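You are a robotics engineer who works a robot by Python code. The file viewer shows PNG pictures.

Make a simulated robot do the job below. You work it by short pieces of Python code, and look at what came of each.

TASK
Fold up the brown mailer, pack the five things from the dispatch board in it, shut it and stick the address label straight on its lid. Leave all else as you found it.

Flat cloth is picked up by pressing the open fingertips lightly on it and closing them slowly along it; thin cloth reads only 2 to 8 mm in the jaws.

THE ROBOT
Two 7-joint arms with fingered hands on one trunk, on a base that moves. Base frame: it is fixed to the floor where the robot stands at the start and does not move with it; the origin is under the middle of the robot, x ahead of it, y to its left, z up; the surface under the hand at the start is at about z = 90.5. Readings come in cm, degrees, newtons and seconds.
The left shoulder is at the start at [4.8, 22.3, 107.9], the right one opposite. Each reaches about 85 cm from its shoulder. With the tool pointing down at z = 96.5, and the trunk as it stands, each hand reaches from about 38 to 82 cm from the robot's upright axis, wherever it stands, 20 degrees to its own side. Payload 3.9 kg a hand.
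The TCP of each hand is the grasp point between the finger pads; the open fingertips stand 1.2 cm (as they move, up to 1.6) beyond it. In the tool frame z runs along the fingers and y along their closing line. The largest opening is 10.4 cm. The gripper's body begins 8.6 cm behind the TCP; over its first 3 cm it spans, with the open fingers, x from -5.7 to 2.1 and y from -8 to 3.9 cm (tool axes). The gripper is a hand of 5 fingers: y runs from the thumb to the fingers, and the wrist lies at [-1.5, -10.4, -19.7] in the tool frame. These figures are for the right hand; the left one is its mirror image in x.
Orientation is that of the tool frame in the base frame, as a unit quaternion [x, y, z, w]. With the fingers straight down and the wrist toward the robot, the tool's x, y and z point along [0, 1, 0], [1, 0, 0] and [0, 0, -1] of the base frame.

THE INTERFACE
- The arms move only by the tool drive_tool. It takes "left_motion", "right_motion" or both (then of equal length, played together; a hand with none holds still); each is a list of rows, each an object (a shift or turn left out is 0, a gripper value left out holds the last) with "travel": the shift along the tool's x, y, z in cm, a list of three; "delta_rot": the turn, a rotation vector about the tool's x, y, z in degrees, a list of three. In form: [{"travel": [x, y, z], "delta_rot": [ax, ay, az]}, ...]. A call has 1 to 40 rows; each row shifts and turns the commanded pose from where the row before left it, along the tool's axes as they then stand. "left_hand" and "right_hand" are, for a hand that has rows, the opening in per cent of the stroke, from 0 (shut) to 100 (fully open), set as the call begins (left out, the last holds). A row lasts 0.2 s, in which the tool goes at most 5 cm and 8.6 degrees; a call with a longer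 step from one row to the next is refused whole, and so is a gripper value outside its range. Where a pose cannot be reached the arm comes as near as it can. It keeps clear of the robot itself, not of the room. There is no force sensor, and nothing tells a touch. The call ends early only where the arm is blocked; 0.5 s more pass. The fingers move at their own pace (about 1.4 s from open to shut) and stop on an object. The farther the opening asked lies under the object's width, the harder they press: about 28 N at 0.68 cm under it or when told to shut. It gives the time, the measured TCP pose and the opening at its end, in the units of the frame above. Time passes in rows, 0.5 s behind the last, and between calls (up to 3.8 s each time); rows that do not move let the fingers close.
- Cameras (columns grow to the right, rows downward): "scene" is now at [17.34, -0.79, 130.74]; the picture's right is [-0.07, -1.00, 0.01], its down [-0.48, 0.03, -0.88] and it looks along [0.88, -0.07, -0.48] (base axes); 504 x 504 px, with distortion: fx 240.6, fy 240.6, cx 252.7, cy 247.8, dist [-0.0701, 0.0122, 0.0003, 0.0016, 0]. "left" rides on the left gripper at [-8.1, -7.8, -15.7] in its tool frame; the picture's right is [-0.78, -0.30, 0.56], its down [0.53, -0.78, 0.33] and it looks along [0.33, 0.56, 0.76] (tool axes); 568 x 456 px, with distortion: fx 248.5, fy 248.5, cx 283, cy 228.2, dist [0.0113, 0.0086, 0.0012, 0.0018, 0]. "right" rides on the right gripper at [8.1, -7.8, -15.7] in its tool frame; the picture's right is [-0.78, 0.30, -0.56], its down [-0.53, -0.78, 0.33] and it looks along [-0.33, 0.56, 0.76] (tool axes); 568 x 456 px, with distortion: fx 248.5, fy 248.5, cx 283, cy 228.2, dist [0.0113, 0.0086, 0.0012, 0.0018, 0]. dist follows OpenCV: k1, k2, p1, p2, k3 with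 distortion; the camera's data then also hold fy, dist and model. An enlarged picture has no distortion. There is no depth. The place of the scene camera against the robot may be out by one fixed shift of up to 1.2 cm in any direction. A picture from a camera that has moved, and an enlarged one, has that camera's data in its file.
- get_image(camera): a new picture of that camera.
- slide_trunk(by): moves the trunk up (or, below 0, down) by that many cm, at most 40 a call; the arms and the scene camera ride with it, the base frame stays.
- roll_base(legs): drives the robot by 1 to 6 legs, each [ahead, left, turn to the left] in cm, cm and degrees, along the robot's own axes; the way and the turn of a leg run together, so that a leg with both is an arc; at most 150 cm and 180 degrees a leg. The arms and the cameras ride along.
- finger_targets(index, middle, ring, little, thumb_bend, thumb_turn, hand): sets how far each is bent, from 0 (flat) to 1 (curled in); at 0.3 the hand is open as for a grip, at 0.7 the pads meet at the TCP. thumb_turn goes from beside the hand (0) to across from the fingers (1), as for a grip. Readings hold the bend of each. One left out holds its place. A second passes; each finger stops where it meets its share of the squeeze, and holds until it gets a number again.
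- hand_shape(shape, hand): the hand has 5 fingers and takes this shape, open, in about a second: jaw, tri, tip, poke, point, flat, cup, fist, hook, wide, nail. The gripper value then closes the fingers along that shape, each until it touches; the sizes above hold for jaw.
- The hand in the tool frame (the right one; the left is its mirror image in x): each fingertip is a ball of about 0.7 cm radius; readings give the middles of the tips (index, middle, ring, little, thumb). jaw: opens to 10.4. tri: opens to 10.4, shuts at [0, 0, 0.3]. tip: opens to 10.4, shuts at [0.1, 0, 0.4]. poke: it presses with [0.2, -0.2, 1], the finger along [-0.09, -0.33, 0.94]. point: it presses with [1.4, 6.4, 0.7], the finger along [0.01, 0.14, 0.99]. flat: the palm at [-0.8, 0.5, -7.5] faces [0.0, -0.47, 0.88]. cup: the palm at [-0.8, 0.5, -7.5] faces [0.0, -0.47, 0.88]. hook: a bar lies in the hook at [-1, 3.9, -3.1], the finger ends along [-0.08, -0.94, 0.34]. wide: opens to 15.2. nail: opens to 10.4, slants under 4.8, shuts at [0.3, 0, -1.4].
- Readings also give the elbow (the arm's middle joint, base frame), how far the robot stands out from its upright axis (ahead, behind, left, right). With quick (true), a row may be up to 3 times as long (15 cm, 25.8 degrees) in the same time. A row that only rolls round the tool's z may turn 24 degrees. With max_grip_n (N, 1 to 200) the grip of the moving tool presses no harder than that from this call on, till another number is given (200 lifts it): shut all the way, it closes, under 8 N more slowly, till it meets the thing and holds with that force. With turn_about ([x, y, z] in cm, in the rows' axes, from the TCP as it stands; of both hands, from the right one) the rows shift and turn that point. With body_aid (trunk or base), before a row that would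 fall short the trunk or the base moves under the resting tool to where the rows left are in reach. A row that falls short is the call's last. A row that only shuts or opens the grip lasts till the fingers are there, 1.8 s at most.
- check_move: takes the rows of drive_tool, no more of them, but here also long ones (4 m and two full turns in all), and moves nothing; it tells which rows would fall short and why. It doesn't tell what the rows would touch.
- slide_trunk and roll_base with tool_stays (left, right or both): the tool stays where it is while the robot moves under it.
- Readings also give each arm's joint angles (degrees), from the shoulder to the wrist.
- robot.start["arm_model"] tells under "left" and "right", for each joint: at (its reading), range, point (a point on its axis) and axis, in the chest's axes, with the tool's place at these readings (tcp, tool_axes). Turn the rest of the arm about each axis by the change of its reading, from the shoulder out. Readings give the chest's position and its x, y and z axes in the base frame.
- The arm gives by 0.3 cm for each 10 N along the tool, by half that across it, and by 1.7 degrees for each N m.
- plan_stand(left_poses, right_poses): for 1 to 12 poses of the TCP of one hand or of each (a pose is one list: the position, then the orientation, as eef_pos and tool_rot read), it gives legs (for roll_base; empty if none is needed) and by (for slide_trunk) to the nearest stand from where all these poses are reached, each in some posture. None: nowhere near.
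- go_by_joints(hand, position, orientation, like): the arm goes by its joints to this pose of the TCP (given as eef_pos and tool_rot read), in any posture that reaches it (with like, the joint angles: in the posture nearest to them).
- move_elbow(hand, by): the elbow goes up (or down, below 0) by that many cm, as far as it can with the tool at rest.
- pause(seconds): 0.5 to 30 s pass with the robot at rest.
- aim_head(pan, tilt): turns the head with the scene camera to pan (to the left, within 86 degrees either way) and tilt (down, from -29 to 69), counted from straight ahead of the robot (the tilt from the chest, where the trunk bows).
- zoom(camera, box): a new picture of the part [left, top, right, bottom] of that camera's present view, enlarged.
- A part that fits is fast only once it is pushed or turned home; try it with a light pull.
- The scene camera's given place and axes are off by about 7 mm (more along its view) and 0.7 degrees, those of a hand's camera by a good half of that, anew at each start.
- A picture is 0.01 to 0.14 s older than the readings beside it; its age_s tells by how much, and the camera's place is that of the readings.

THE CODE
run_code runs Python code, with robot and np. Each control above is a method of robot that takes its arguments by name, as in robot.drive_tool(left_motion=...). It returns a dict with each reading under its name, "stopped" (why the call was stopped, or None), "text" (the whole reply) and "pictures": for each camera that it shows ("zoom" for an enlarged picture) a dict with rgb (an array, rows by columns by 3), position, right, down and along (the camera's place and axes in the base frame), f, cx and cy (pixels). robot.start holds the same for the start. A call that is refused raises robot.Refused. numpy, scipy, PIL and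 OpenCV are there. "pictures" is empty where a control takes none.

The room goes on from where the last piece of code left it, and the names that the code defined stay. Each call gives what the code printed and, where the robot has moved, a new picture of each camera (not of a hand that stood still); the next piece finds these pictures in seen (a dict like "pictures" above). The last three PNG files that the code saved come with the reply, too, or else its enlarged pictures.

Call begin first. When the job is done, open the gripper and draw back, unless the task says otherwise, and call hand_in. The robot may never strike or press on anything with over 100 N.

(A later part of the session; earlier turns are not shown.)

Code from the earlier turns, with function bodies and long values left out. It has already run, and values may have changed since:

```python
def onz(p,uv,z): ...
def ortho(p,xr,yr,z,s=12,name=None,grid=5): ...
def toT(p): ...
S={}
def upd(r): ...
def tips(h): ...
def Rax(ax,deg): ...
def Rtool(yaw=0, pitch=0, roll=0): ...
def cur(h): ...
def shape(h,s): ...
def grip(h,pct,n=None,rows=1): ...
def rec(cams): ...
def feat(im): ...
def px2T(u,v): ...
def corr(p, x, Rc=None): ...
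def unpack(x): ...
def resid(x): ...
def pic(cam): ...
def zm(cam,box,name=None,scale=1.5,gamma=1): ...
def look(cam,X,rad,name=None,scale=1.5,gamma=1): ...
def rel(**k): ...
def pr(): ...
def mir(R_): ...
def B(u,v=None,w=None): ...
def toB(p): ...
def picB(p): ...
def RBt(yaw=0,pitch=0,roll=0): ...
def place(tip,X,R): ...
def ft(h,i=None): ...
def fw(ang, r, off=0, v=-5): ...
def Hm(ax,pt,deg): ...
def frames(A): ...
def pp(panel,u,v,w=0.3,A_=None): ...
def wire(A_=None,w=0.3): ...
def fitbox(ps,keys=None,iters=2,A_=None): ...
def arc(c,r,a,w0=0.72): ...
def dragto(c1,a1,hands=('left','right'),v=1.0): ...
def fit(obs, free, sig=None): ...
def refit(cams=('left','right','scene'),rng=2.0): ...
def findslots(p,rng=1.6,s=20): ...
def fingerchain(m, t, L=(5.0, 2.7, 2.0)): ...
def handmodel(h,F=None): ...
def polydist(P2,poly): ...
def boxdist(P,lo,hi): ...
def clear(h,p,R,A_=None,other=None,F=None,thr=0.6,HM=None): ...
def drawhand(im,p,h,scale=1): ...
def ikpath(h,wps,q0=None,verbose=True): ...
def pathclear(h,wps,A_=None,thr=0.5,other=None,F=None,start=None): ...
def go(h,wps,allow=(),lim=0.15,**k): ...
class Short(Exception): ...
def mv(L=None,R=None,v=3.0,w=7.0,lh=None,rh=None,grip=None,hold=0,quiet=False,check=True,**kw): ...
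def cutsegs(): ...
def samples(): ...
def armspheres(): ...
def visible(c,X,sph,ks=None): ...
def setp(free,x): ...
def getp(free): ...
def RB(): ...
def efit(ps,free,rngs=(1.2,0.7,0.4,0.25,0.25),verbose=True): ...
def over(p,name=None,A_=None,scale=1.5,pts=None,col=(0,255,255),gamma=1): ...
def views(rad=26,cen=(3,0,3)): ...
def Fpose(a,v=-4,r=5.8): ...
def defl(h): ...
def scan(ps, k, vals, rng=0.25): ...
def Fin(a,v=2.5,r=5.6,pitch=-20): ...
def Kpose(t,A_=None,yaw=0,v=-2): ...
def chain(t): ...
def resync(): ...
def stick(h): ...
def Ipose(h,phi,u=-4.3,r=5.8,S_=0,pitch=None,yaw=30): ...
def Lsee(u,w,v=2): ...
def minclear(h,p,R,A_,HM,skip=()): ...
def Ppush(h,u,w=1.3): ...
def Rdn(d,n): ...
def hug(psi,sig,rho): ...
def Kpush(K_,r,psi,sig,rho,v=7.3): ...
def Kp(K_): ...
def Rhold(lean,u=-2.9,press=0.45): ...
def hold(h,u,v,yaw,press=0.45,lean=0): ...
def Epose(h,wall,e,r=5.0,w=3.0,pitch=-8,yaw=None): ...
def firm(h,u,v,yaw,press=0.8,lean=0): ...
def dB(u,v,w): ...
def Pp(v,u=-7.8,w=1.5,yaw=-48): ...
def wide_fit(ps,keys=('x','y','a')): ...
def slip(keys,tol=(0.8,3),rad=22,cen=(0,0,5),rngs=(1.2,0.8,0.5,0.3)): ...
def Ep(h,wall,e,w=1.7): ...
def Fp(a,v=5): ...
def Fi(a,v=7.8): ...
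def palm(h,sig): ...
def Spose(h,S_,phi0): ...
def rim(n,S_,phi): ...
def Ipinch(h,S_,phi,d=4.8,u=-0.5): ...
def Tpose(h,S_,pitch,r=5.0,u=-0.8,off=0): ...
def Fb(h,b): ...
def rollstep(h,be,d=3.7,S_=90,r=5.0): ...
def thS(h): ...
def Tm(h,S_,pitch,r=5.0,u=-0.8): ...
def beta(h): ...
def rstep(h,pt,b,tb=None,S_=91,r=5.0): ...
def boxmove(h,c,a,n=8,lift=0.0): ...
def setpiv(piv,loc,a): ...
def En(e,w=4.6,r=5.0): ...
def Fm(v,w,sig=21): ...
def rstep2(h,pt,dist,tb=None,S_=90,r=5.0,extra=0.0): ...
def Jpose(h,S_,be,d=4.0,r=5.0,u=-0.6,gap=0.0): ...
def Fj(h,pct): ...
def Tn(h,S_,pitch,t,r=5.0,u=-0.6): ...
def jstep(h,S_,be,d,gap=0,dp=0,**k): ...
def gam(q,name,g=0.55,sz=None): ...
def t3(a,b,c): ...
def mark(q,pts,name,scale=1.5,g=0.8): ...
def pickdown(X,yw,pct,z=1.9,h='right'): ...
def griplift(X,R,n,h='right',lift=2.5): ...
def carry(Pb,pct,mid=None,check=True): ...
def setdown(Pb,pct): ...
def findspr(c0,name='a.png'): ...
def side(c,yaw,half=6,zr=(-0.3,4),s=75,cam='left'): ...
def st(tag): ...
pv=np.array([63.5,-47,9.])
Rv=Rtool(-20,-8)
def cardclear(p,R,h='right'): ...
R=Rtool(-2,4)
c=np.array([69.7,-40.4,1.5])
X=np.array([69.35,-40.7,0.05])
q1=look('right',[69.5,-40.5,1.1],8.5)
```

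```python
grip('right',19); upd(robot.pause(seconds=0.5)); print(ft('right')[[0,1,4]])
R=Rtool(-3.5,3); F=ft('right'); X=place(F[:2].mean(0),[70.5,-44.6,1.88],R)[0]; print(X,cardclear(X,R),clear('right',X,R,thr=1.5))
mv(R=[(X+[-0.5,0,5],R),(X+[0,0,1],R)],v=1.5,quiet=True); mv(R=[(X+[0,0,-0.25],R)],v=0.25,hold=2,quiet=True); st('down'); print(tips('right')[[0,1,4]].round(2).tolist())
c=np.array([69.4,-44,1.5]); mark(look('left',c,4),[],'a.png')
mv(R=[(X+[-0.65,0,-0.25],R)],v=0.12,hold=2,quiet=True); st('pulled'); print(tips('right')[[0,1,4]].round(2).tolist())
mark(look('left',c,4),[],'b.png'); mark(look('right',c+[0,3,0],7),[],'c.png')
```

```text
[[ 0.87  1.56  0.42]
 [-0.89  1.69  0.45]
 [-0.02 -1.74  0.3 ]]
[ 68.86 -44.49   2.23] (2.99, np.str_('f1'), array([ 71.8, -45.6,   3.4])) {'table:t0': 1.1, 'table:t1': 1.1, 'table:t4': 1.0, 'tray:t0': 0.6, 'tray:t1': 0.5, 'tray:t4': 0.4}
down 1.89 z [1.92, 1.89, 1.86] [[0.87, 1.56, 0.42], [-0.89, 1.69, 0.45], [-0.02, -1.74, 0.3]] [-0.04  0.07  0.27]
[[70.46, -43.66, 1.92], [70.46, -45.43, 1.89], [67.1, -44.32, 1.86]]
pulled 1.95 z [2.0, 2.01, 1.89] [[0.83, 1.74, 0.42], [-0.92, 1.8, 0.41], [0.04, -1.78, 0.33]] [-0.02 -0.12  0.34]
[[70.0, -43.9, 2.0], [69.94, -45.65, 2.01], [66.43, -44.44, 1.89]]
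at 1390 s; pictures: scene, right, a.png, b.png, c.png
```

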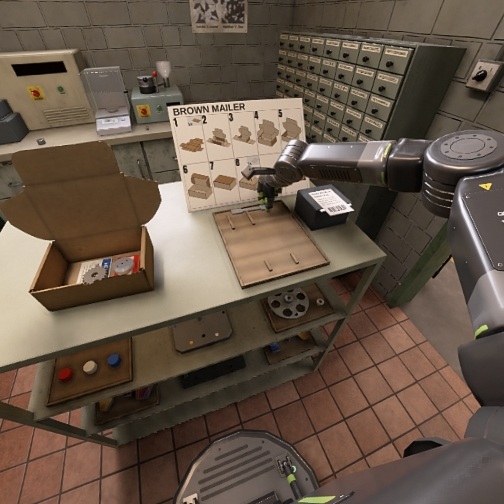

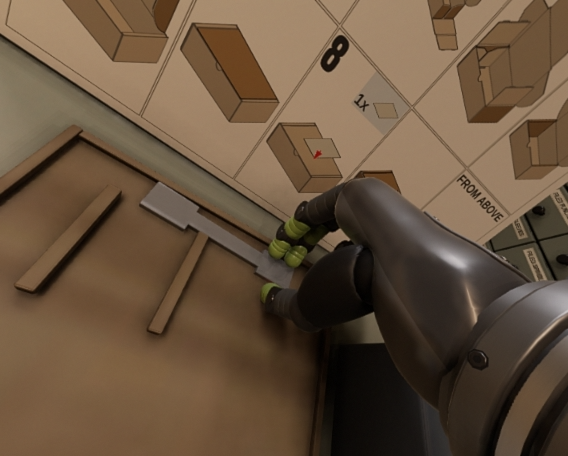

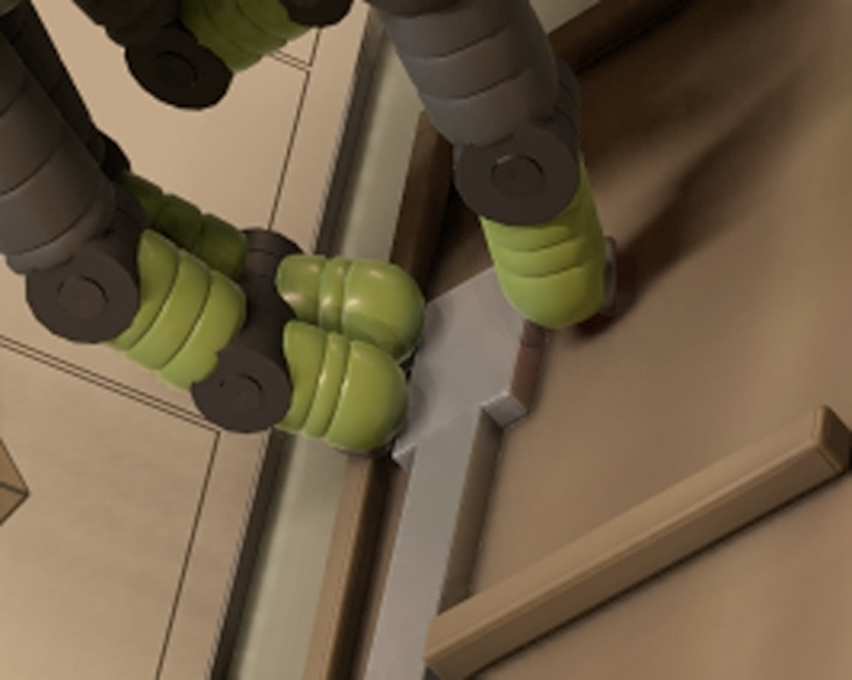

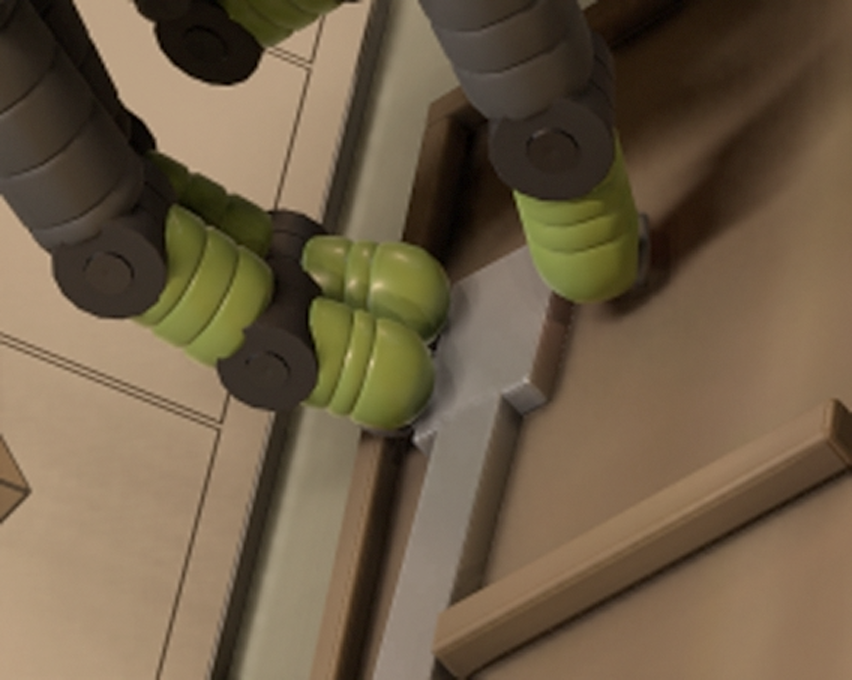

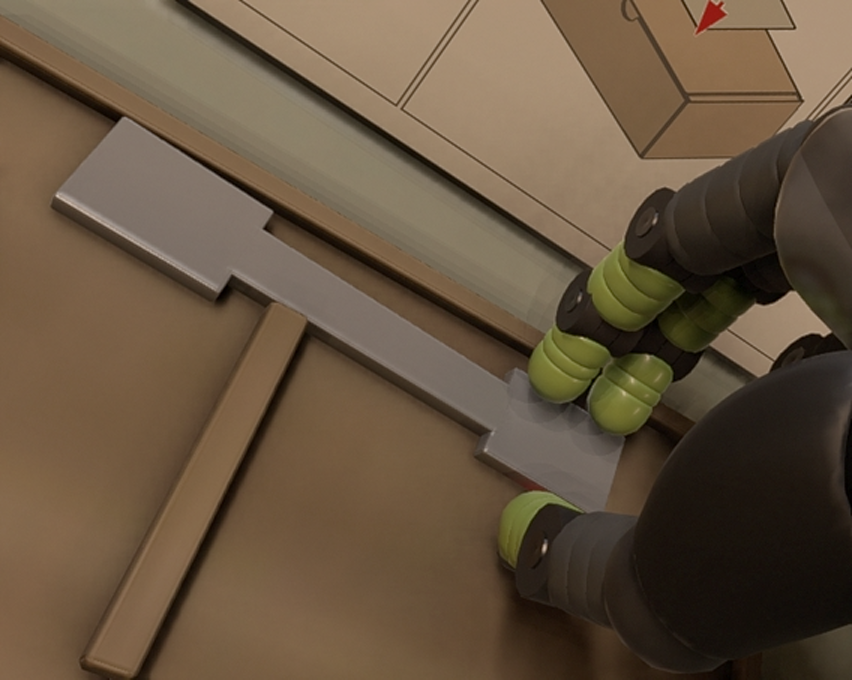

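```python
X1=X+[0.3,0,-0.3]
mv(R=[(X+[-0.25,0,-0.3],R)],rh=10,grip=18,v=0.2,hold=2,quiet=True); st('10'); print(tips('right')[[0,1,4]].round(2).tolist())
mv(R=[(X1,R)],rh=0,grip=18,v=0.25,hold=8,quiet=True); st('0'); print(tips('right')[[0,1,4]].round(2).tolist()); mark(look('left',c,4),[],'a.png')
for dz in [0.4,0.8,1.6]:
    mv(R=[(X1+[0,0,dz],R)],v=0.08,hold=3,quiet=True); st(dz)
mark(look('left',c+[0,3,1],7),[],'b.png'); mark(look('right',c+[0,3,1],7),[],'c.png')
```

```text
10 1.21 z [1.96, 2.05, 2.05] [[0.78, 1.32, 0.42], [-0.91, 1.56, 0.34], [0.01, -0.86, 0.21]] [-0.1  -0.04  0.38]
[[69.89, -43.83, 1.96], [70.02, -45.53, 2.05], [67.66, -44.46, 2.05]]
0 1.14 z [2.19, 2.06, 2.17] [[0.87, 1.0, 0.24], [-0.85, 1.31, 0.39], [-0.09, -0.89, 0.16]] [-0.2   0.08  0.45]
[[70.03, -43.61, 2.19], [70.23, -45.35, 2.06], [68.08, -44.44, 2.17]]
0.4 1.13 z [2.33, 2.2, 2.31] [[0.87, 1.0, 0.24], [-0.89, 1.52, 0.39], [-0.2, -0.93, 0.15]] [-0.14 -0.06  0.18]
0.8 1.1 z [2.64, 2.41, 2.77] [[0.72, 0.44, 0.2], [-0.91, 1.67, 0.48], [0.08, -0.45, 0.02]] [-0.07 -0.12  0.08]
1.6 1.1 z [3.48, 3.25, 3.61] [[0.72, 0.44, 0.2], [-0.91, 1.67, 0.48], [0.08, -0.45, 0.02]] [-0.2  -0.1   0.12]
at 1400 s; pictures: scene, right, a.png, b.png, c.png
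```

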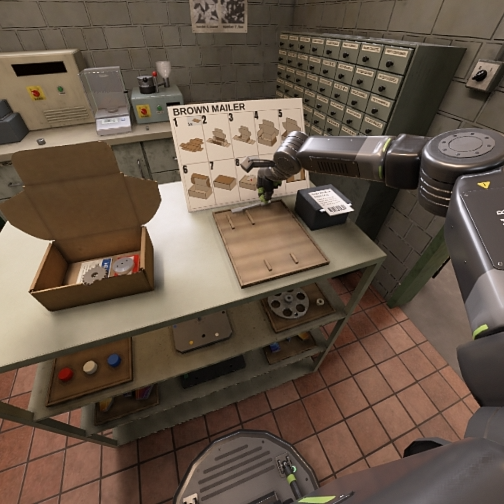

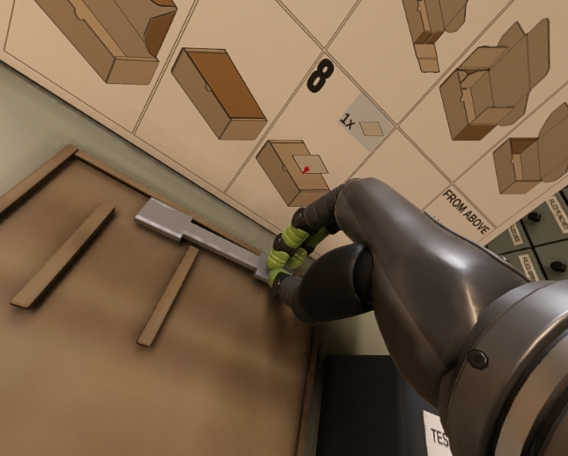

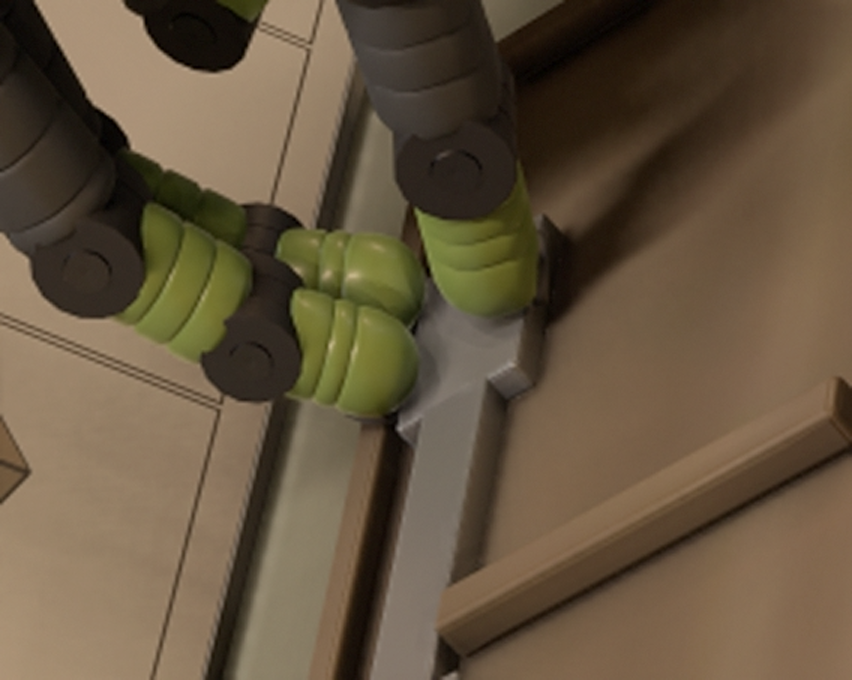

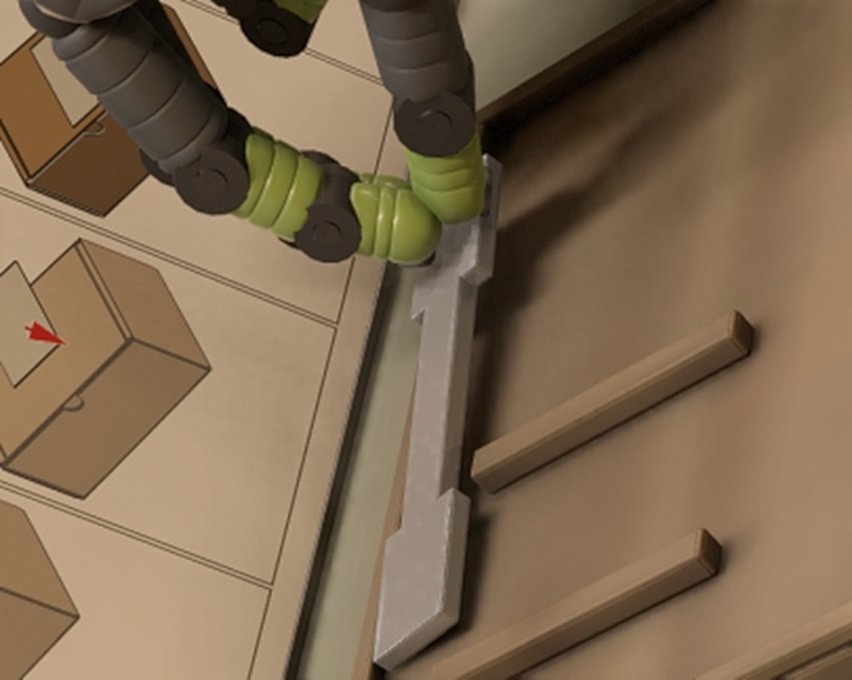

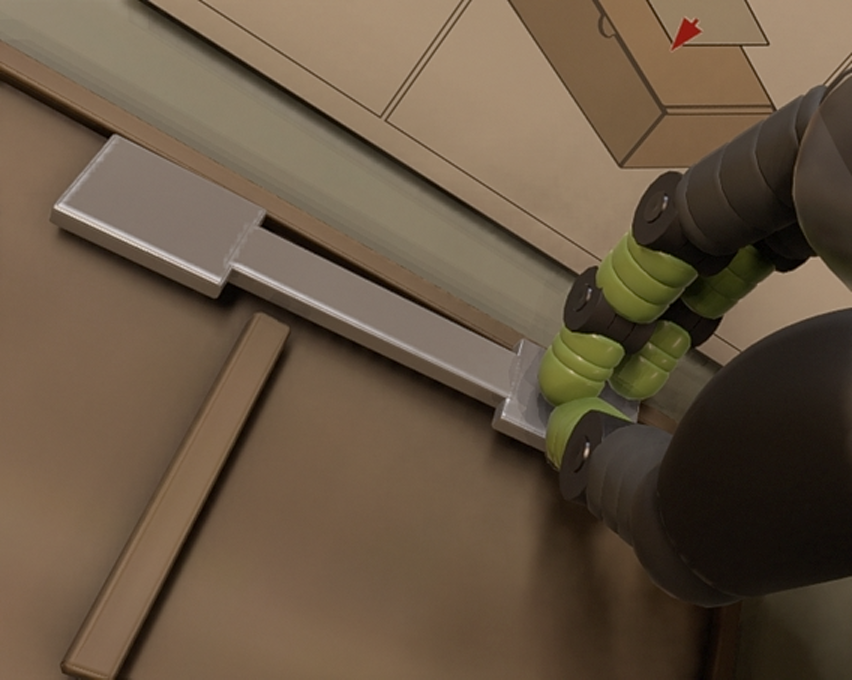

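```python
p,R=cur('right'); piv=np.array([69.9,-33.9,0.8])
def about(p,R,piv,ax,ang): Q=Rax(ax,ang); return (piv+Q@(p-piv),Q@R)
P1=about(p,R,piv,[1,0,0],-4.0); print(P1[0])
mv(R=[P1],v=0.15,w=1,hold=1,quiet=True); st('up')
P2=about(*P1,piv,[0,0,1],-12); P2=(P2[0]+[-0.5,0,0],P2[1]); print(P2[0])
mv(R=[P2],v=0.25,w=1.5,hold=1,quiet=True); st('swung')
mark(look('left',c+[-1,3,1],8),[],'b.png'); mark(look('right',c+[-1,4,0],8),[],'c.png')
```

```text
[ 69.16 -44.27   4.26]
up 1.1 z [4.11, 4.01, 4.28] [[0.72, 0.44, 0.2], [-0.91, 1.67, 0.48], [0.08, -0.45, 0.02]] [-0.21 -0.02  0.07]
[ 66.52 -43.89   4.26]
swung 1.1 z [4.28, 4.04, 4.29] [[0.7, 0.53, 0.06], [-1.04, 1.72, 0.49], [0.14, -0.57, 0.03]] [-0.2 -0.1  0.1]
at 1404 s; pictures: scene, right, b.png, c.png
```

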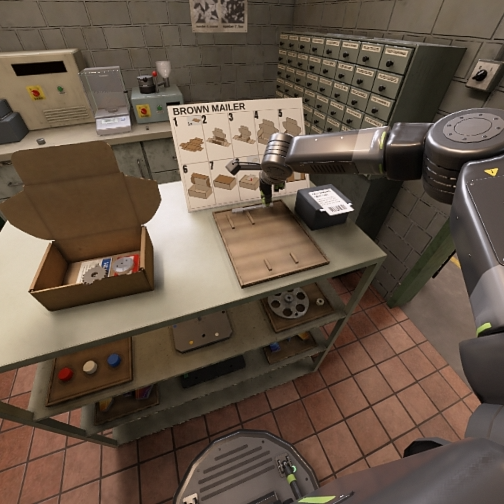

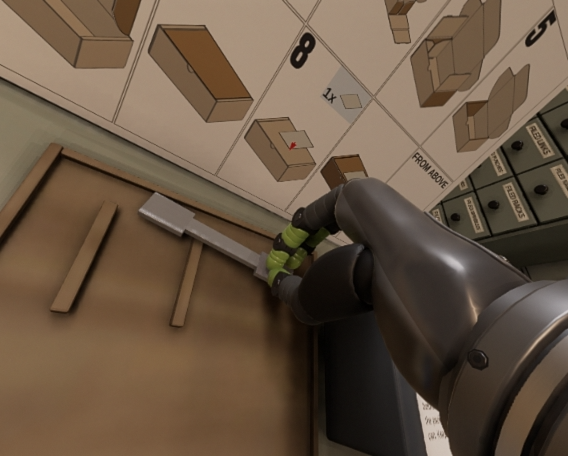

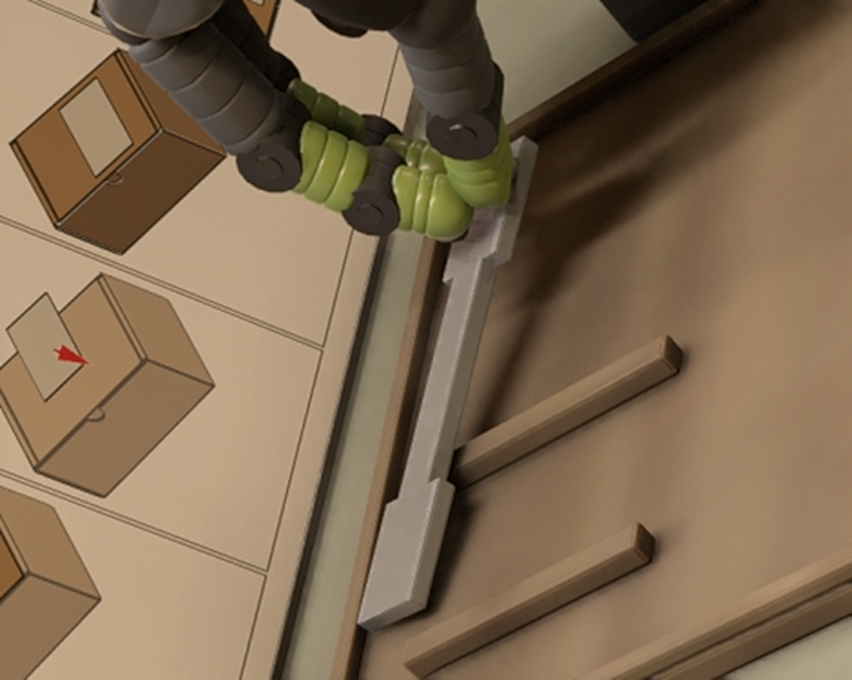

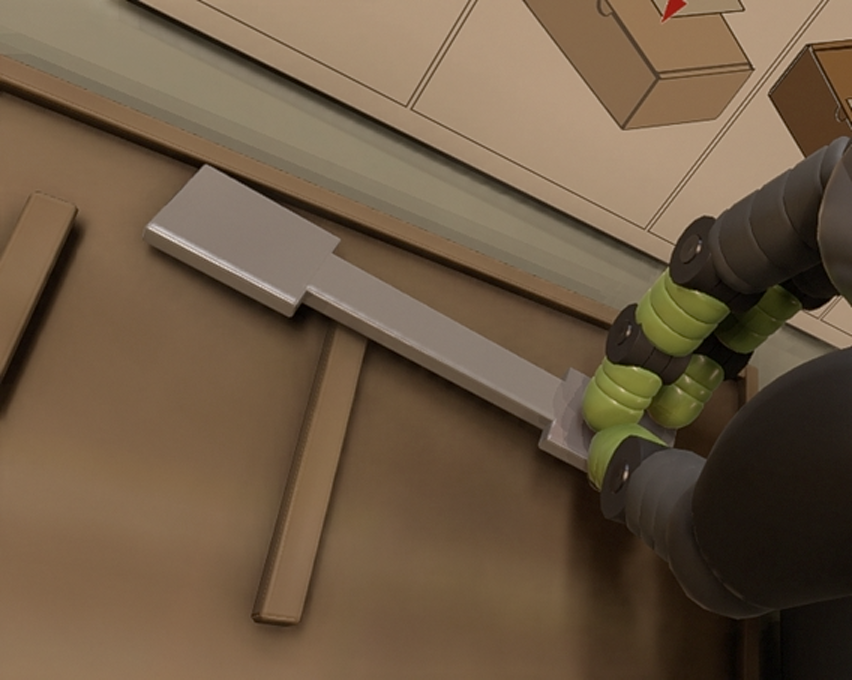

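```python
p,R=cur('right'); mv(R=[(p+[-2.5,0.2,0],R)],v=0.25,hold=1,quiet=True); st('drawn')
p,R=cur('right'); P3=about(p,R,piv+[-3,0,0],R@np.array([0,1.,0])*[1,1,0],4.0)
mv(R=[(np.r_[p[:2],2.9],P3[1])],v=0.2,w=1.5,hold=1,quiet=True); st('low')
mv(R=[(np.r_[p[:2],2.45],P3[1])],v=0.15,hold=1,quiet=True); st('low')
grip('right',25,200,rows=2); p,R=cur('right'); mv(R=[(p+[0,0,4],R),(pv+[-2,0,0],Rv)],v=1.5,quiet=True)
shape('right','nail'); grip('right',25); upd(robot.pause(seconds=1.0))
q1=look('right',[66,-40,1.3],8.5); ortho(q1,(60,73),(-49,-30),1.5,s=55,name='a.png',grid=1); mark(look('left',[66,-40,1.3],8),[],'b.png')
```

```text
drawn 0.0 z [3.9, 4.1, 4.06] [[0.89, 0.53, 0.41], [-1.05, 0.14, 0.32], [0.05, -0.06, 0.27]] [-0.06 -0.01  0.08]
low 0.0 z [2.71, 2.94, 3.02] [[1.04, 0.61, 0.46], [-1.0, -0.07, 0.18], [0.13, 0.25, 0.13]] [-0.09  0.03  0.23]
low 0.0 z [2.25, 2.57, 2.7] [[1.04, 0.61, 0.46], [-0.95, -0.2, 0.09], [0.06, 0.43, 0.0]] [-0.13 -0.15  0.22]
at 1418 s; pictures: scene, right, a.png, b.png
```

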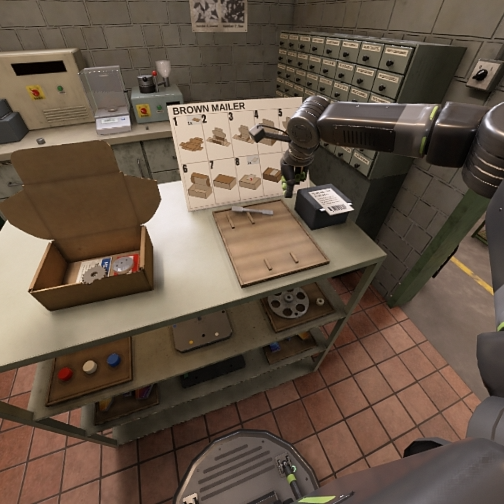

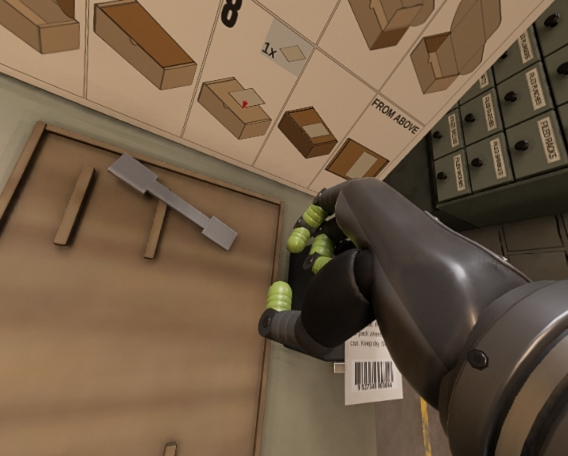

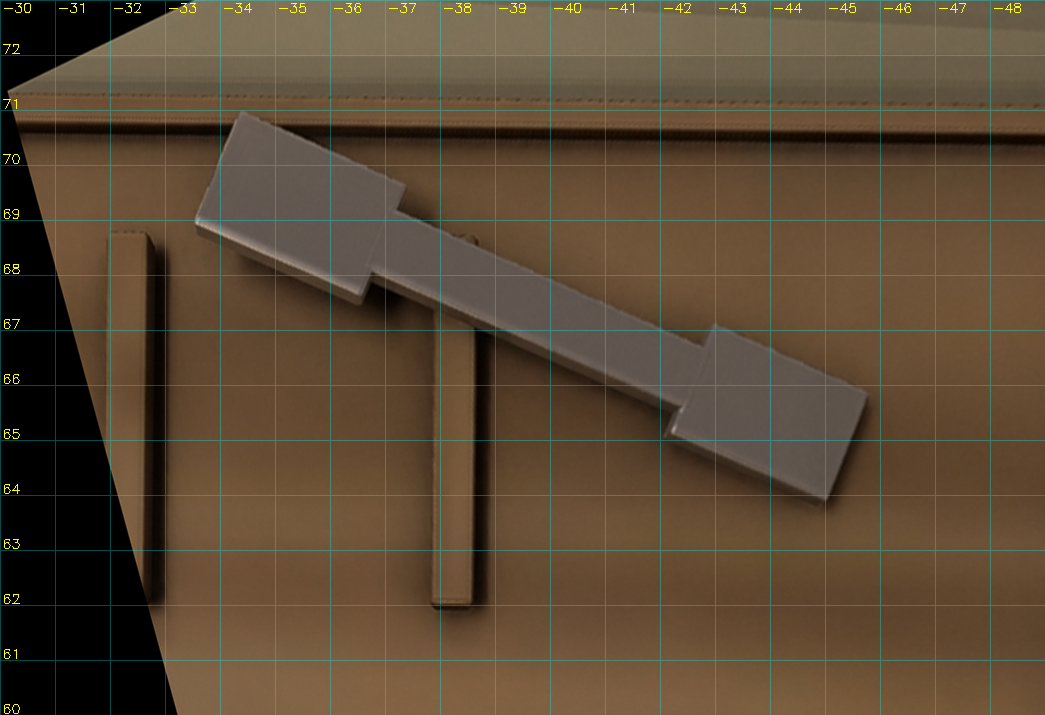

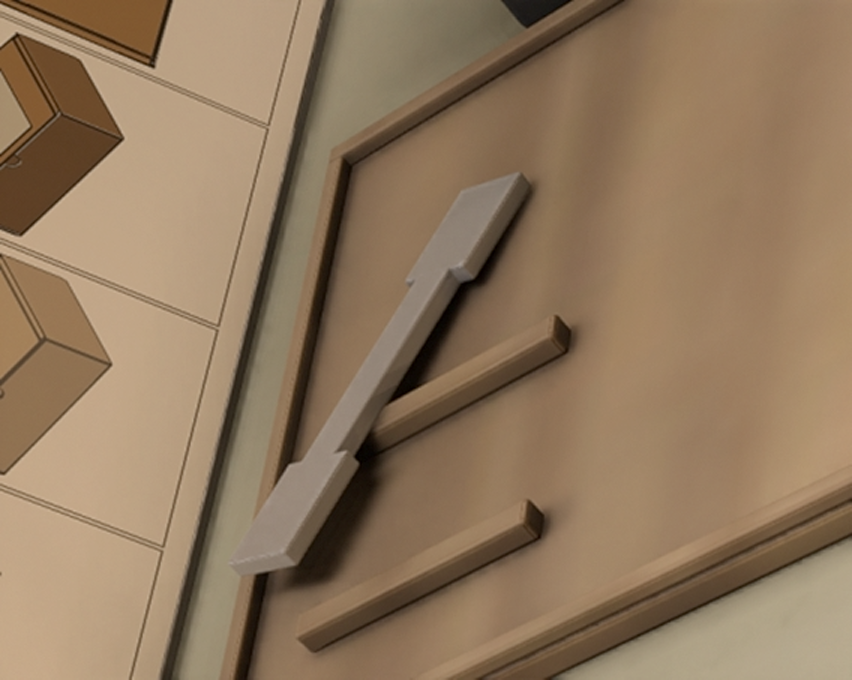

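```python
R=Rtool(-9,0.5); F=ft('right'); print(F[[0,4]])
X=place(F[[0,4]].mean(0),[67.2,-40.1,1.62],R)[0]; print(X)
mv(R=[(X+[0,0,5],R),(X+[0,0,1.3],R)],v=1.5,quiet=True); mv(R=[(X+[0,0,-0.25],R)],v=0.25,hold=2,quiet=True); st('down'); print(tips('right')[[0,4]].round(2).tolist())
c=np.array([67.3,-40,1.5]); mark(look('right',c,5),[],'c.png')
grip('right',0,8,rows=6); upd(robot.pause(seconds=1.5)); st('closed'); mark(look('left',c,4),[],'a.png')
for dz in [0.0,0.4,1.2]:
    mv(R=[(X+[0,0,dz],R)],v=0.08,hold=3,quiet=True); st(dz)
mark(look('left',c+[0,0,1],8),[],'b.png')
```

```text
[[ 0.27  2.05 -1.45]
 [ 0.33 -2.23 -1.5 ]]
[ 67.25 -40.41   0.15]
down 2.59 z [1.46, 4.75, 1.57] [[0.17, 1.95, -1.36], [-0.93, -0.34, -4.66], [0.33, -2.23, -1.5]] [-0.03  0.09  0.19]
[[69.16, -40.47, 1.46], [65.06, -39.64, 1.57]]
closed 0.67 z [1.6, 6.06, 1.71] [[0.4, 0.87, -1.37], [-0.85, -0.27, -5.83], [0.22, -1.31, -1.49]] [-0.04  0.02  0.33]
0.0 0.67 z [1.7, 6.16, 1.82] [[0.4, 0.87, -1.37], [-0.85, -0.27, -5.83], [0.22, -1.31, -1.49]] [-0.18 -0.01  0.18]
0.4 0.67 z [2.05, 6.51, 2.17] [[0.4, 0.87, -1.37], [-0.85, -0.27, -5.83], [0.22, -1.31, -1.49]] [ 0.08 -0.01  0.13]
1.2 0.71 z [2.89, 7.35, 2.96] [[0.4, 0.87, -1.37], [-0.85, -0.27, -5.83], [0.38, -1.26, -1.45]] [-0.06  0.04  0.17]
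at 1432 s; pictures: scene, right, c.png, a.png, b.png
```

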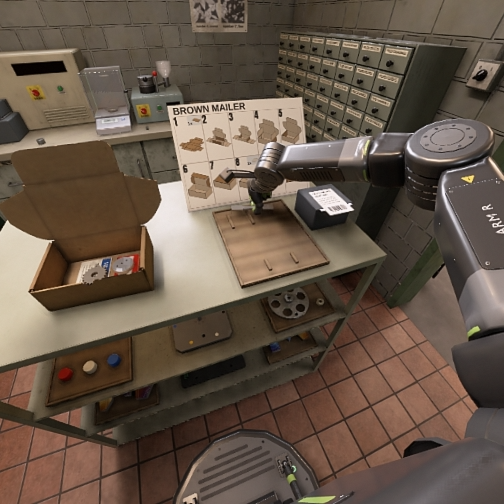

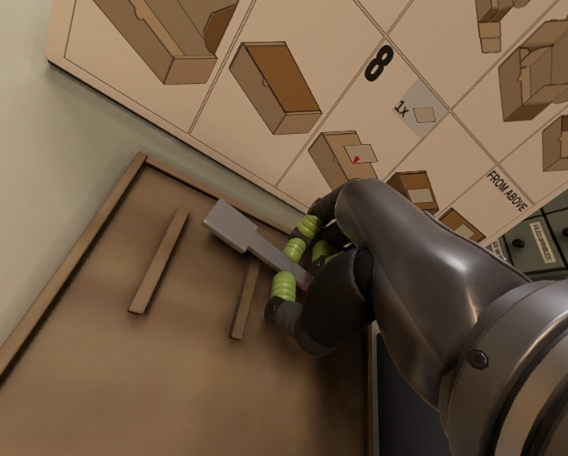

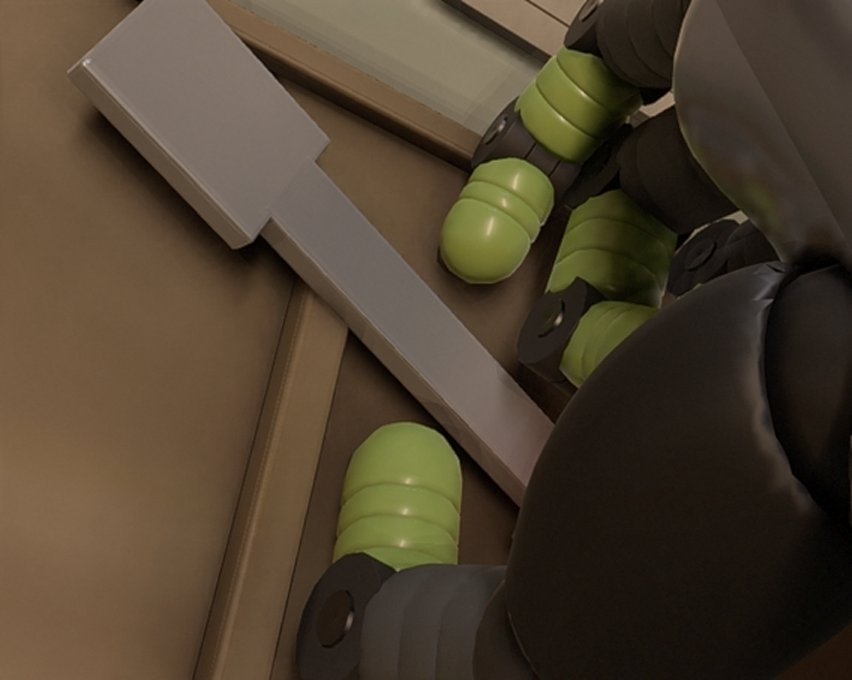

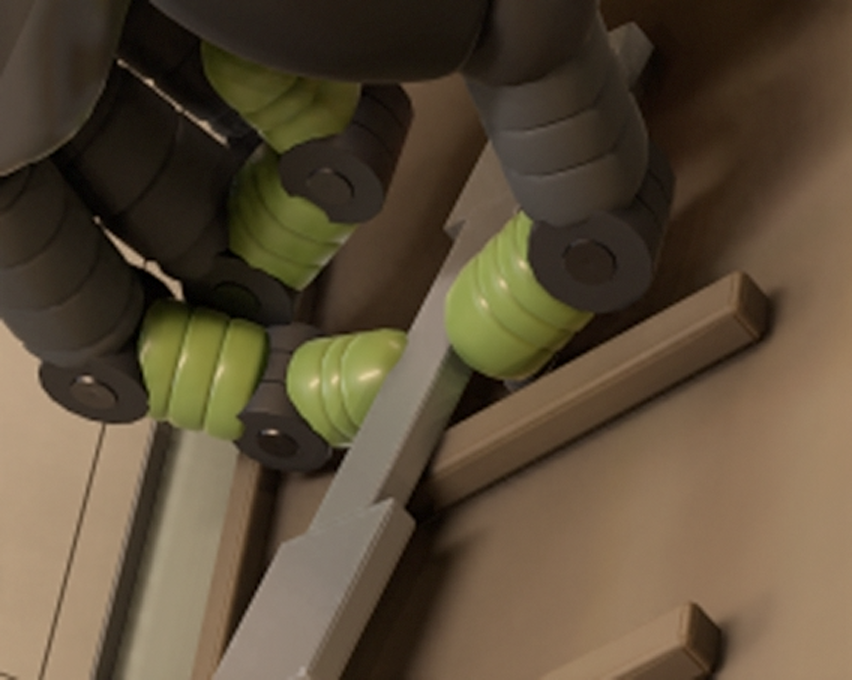

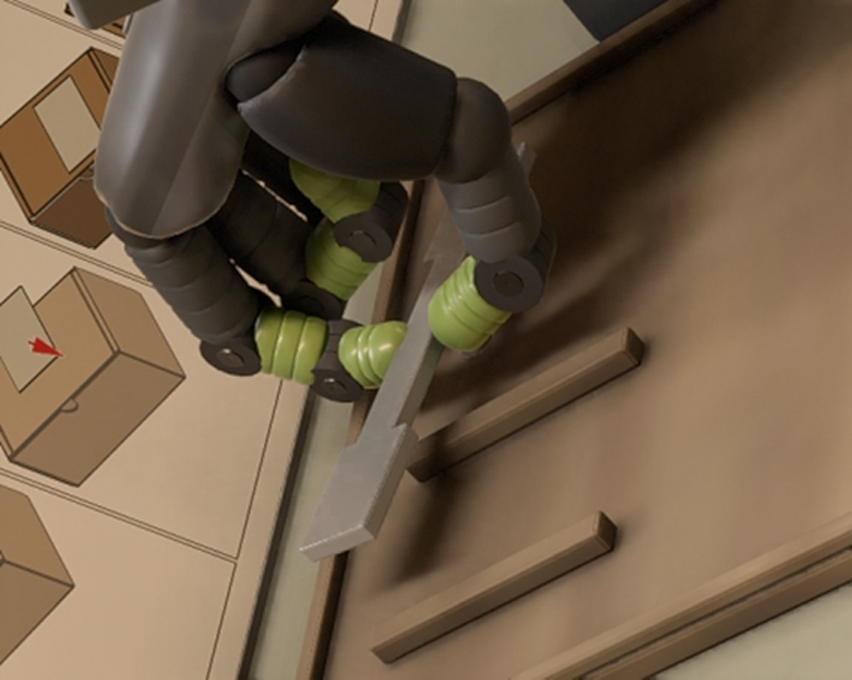

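```python
p,R=cur('right'); mv(R=[(p+[0,0,0.8],R),(p+[-10,0,0.8],R)],v=1.0,quiet=True); p,R=cur('right'); st('moved')
mv(R=[(p+[0,3,0],R),(p,R),(p+[0,0,1.5],R),(p,R)],v=1.5,hold=2,quiet=True); st('shaken')
q1=look('right',p+[0,0,1.5],8); zc=tips('right')[0][2]; ortho(q1,(p[0]-5,p[0]+5),(p[1]-8,p[1]+9),zc+0.1,s=50,name='a.png',grid=1); print(tips('right')[[0,4]],zc); mark(look('left',p+[0,0,1.5],8),[],'b.png')
```

```text
moved 0.64 z [3.59, 8.22, 3.88] [[0.36, 0.88, -1.2], [-0.85, -0.27, -5.83], [0.44, -1.35, -1.5]] [-0.05  0.08  0.24]
shaken 0.63 z [3.51, 8.13, 3.81] [[0.36, 0.88, -1.2], [-0.85, -0.27, -5.83], [0.44, -1.35, -1.5]] [ 0.04 -0.09  0.16]
[[ 58.21 -40.29   3.51]
 [ 56.03 -39.85   3.81]] 3.5146453905676296
at 1437 s; pictures: scene, right, a.png, b.png
```

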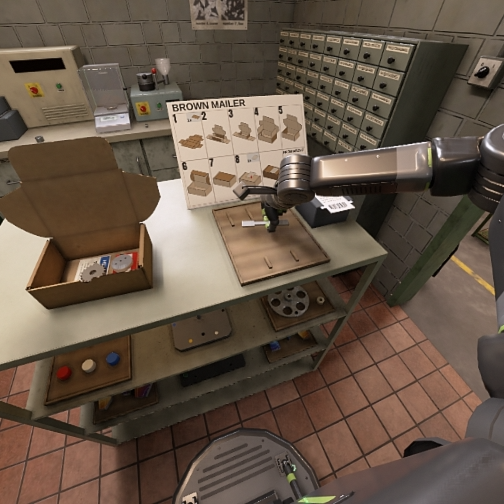

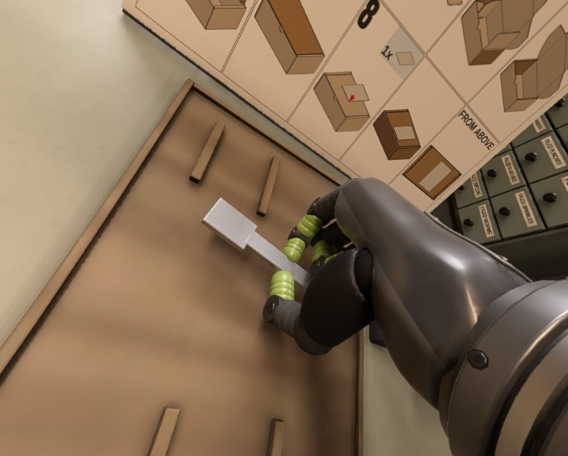

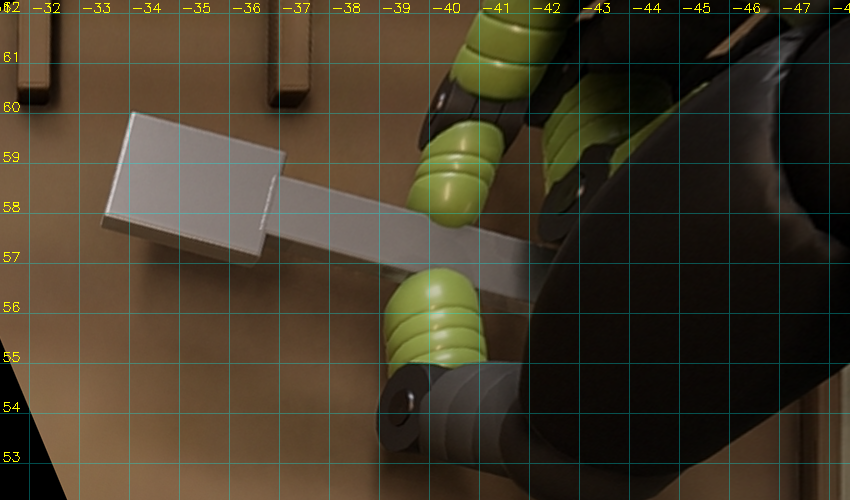

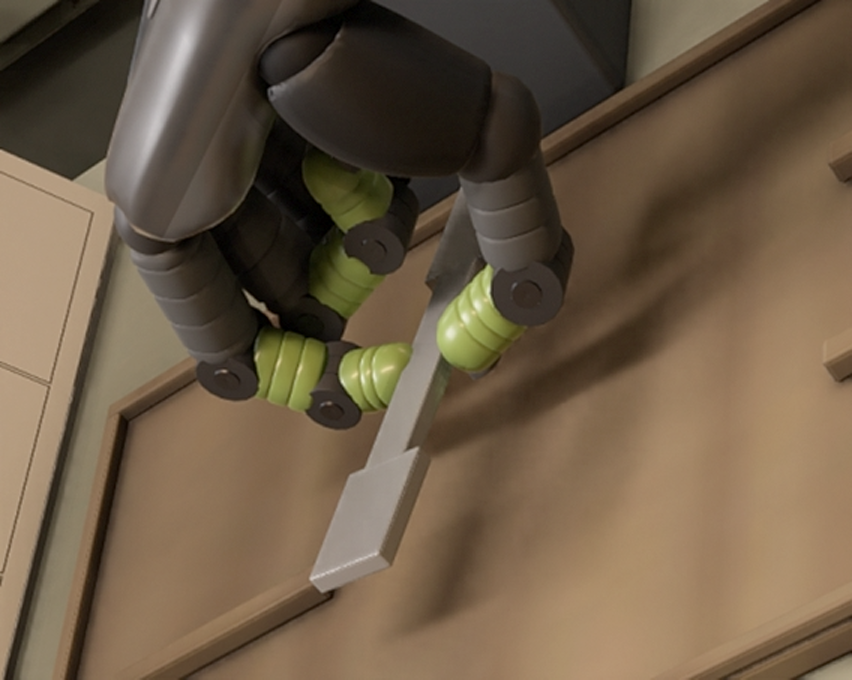

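```python
p,R=cur('left'); mv(L=[(np.array([34,26,24.]),Rtool(-50,5))],quiet=True)
p,R=cur('right'); mv(R=[(np.array([55,-22,4.5]),Rtool(15,0.5))],v=1.3,w=4,quiet=True)
r=upd(robot.roll_base(legs=[[0,17,0]],tool_stays='right')); print(r['stopped'],toT(np.r_[S['robot x, y, heading'][:2],90.5])); resync(); st('rolled')
Rb=RBt(41,0.5); F=ft('right'); Pb=place(F[[0,4]].mean(0),B(1.2,2.0,2.4),Rb); print(toB(Pb[0]),clear('right',*Pb,thr=1.2,other=False))
W=[(np.array([55,-20,9.5]),Rtool(30,0.5)),(np.r_[Pb[0][:2],9.5],Rb)]; ikpath('right',W+[Pb])
go('right',W,v=1.3,w=4); st('over'); upd(robot.aim_head(pan=0,tilt=42)); ps=views(); over(ps[2],'a.png')
```

```text
None [1.08 1.28 0.  ]
rolled 0.63 z [6.06, 10.61, 6.37] [[0.38, 0.88, -1.27], [-0.85, -0.27, -5.83], [0.21, -1.27, -1.6]] [ 0.01 -0.02  0.01]
[1.55 1.91 0.97] {'K:f2': 1.0, 'K:f3': 0.4, 'K:palm': 1.2, 'LID:f2': 0.9, 'LID:f3': 0.4, 'LID:palm': -0.0}
right ik worst 0.0 qmin [ 101.   17. -111.   82.   79.  -48.   18.] qmax [ 113.   52. -107.   99.   90.  -40.   36.]
right at [57.83  2.92  9.34] err [-0.13 -0.04 -0.16] rerr 0.4 w 0.7 q [ 110   18 -108   83   89  -46   32]
over 0.7 z [10.78, 15.17, 10.83] [[0.4, 0.85, -1.43], [-0.85, -0.27, -5.83], [0.36, -1.31, -1.51]] [-0.13 -0.04 -0.16]
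at 1455 s; pictures: scene, right, left, a.png
```

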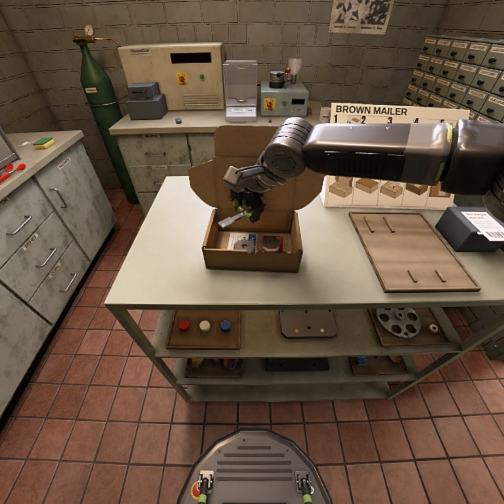

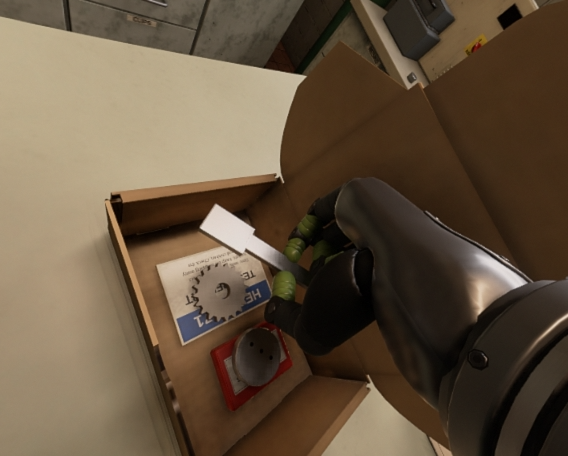

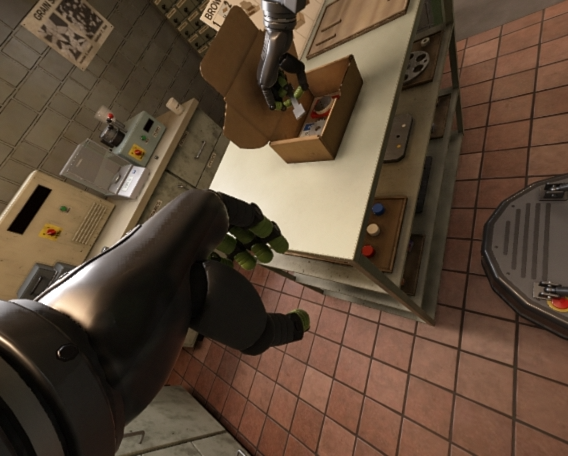

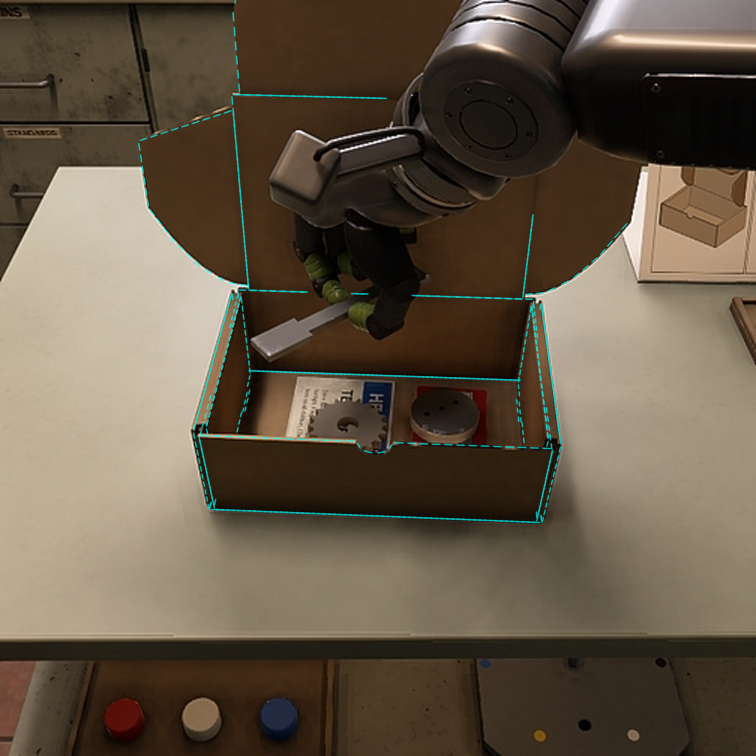

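```python
q1=pic('right'); print('sprocket',toB(onz(q1,np.array([222.,291]),1.5)),'disc',toB(onz(q1,np.array([258.,355]),2.55)))
Rb=RBt(42,5); Pb=place(F[[0,4]].mean(0),B(0.9,2.0,2.35),Rb); print(clear('right',*Pb,thr=1.5,other=False))
mv(R=[(Pb[0]+[0,0,7],Rb),(Pb[0]+[0,0,1.5],Rb)],v=1.2,quiet=True); mv(R=[Pb],v=0.3,hold=2); st('down')
grip('right',22,200,rows=3); upd(robot.pause(seconds=0.5))
mv(R=[(Pb[0]+[0,0,3],Rb),(Pb[0]+[-1,0,11],Rb),(B(-8,-14,16),RBt(40))],v=1.8)
ps=views(); efit(ps,['x','y','a','F','K','LID'],rngs=(0.8,0.5,0.3)); mark(look('right',B(0,0,2),12),[],'a.png',g=0.7); mark(ps[2],[],'b.png')
```

```text
sprocket [0.09 2.23 1.43] disc [ 0.64 -4.39  2.48]
{'BASE:t0': 1.4, 'BASE:t4': 1.2, 'BASE:th': 1.3, 'K:f3': 1.0, 'LID:f3': 1.0, 'LID:palm': 0.7}
right at [57.69  3.11  0.99] err [-0.06  0.05 -0.02] rerr 0.2 w 0.69 q [ 102   20 -113   87   71  -35   43]
down 0.69 z [2.49, 6.78, 2.38] [[0.4, 0.85, -1.43], [-0.85, -0.27, -5.83], [0.36, -1.31, -1.51]] [-0.06  0.05 -0.02]
right at [ 47.46 -12.44  16.08] err [-0.   -0.1   0.01] rerr 0.4 w 2.32 q [ 124   49 -109  113   94  -54   28]
fit {'x': 56.35, 'y': 1.15, 'a': -3.6, 'F': 87.5, 'K': 87.3, 'LID': -5.5} med res 0.03 n {'F': 89, 'K': 0, 'LID': 0}
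at 1466 s; pictures: scene, right, a.png, b.png
```

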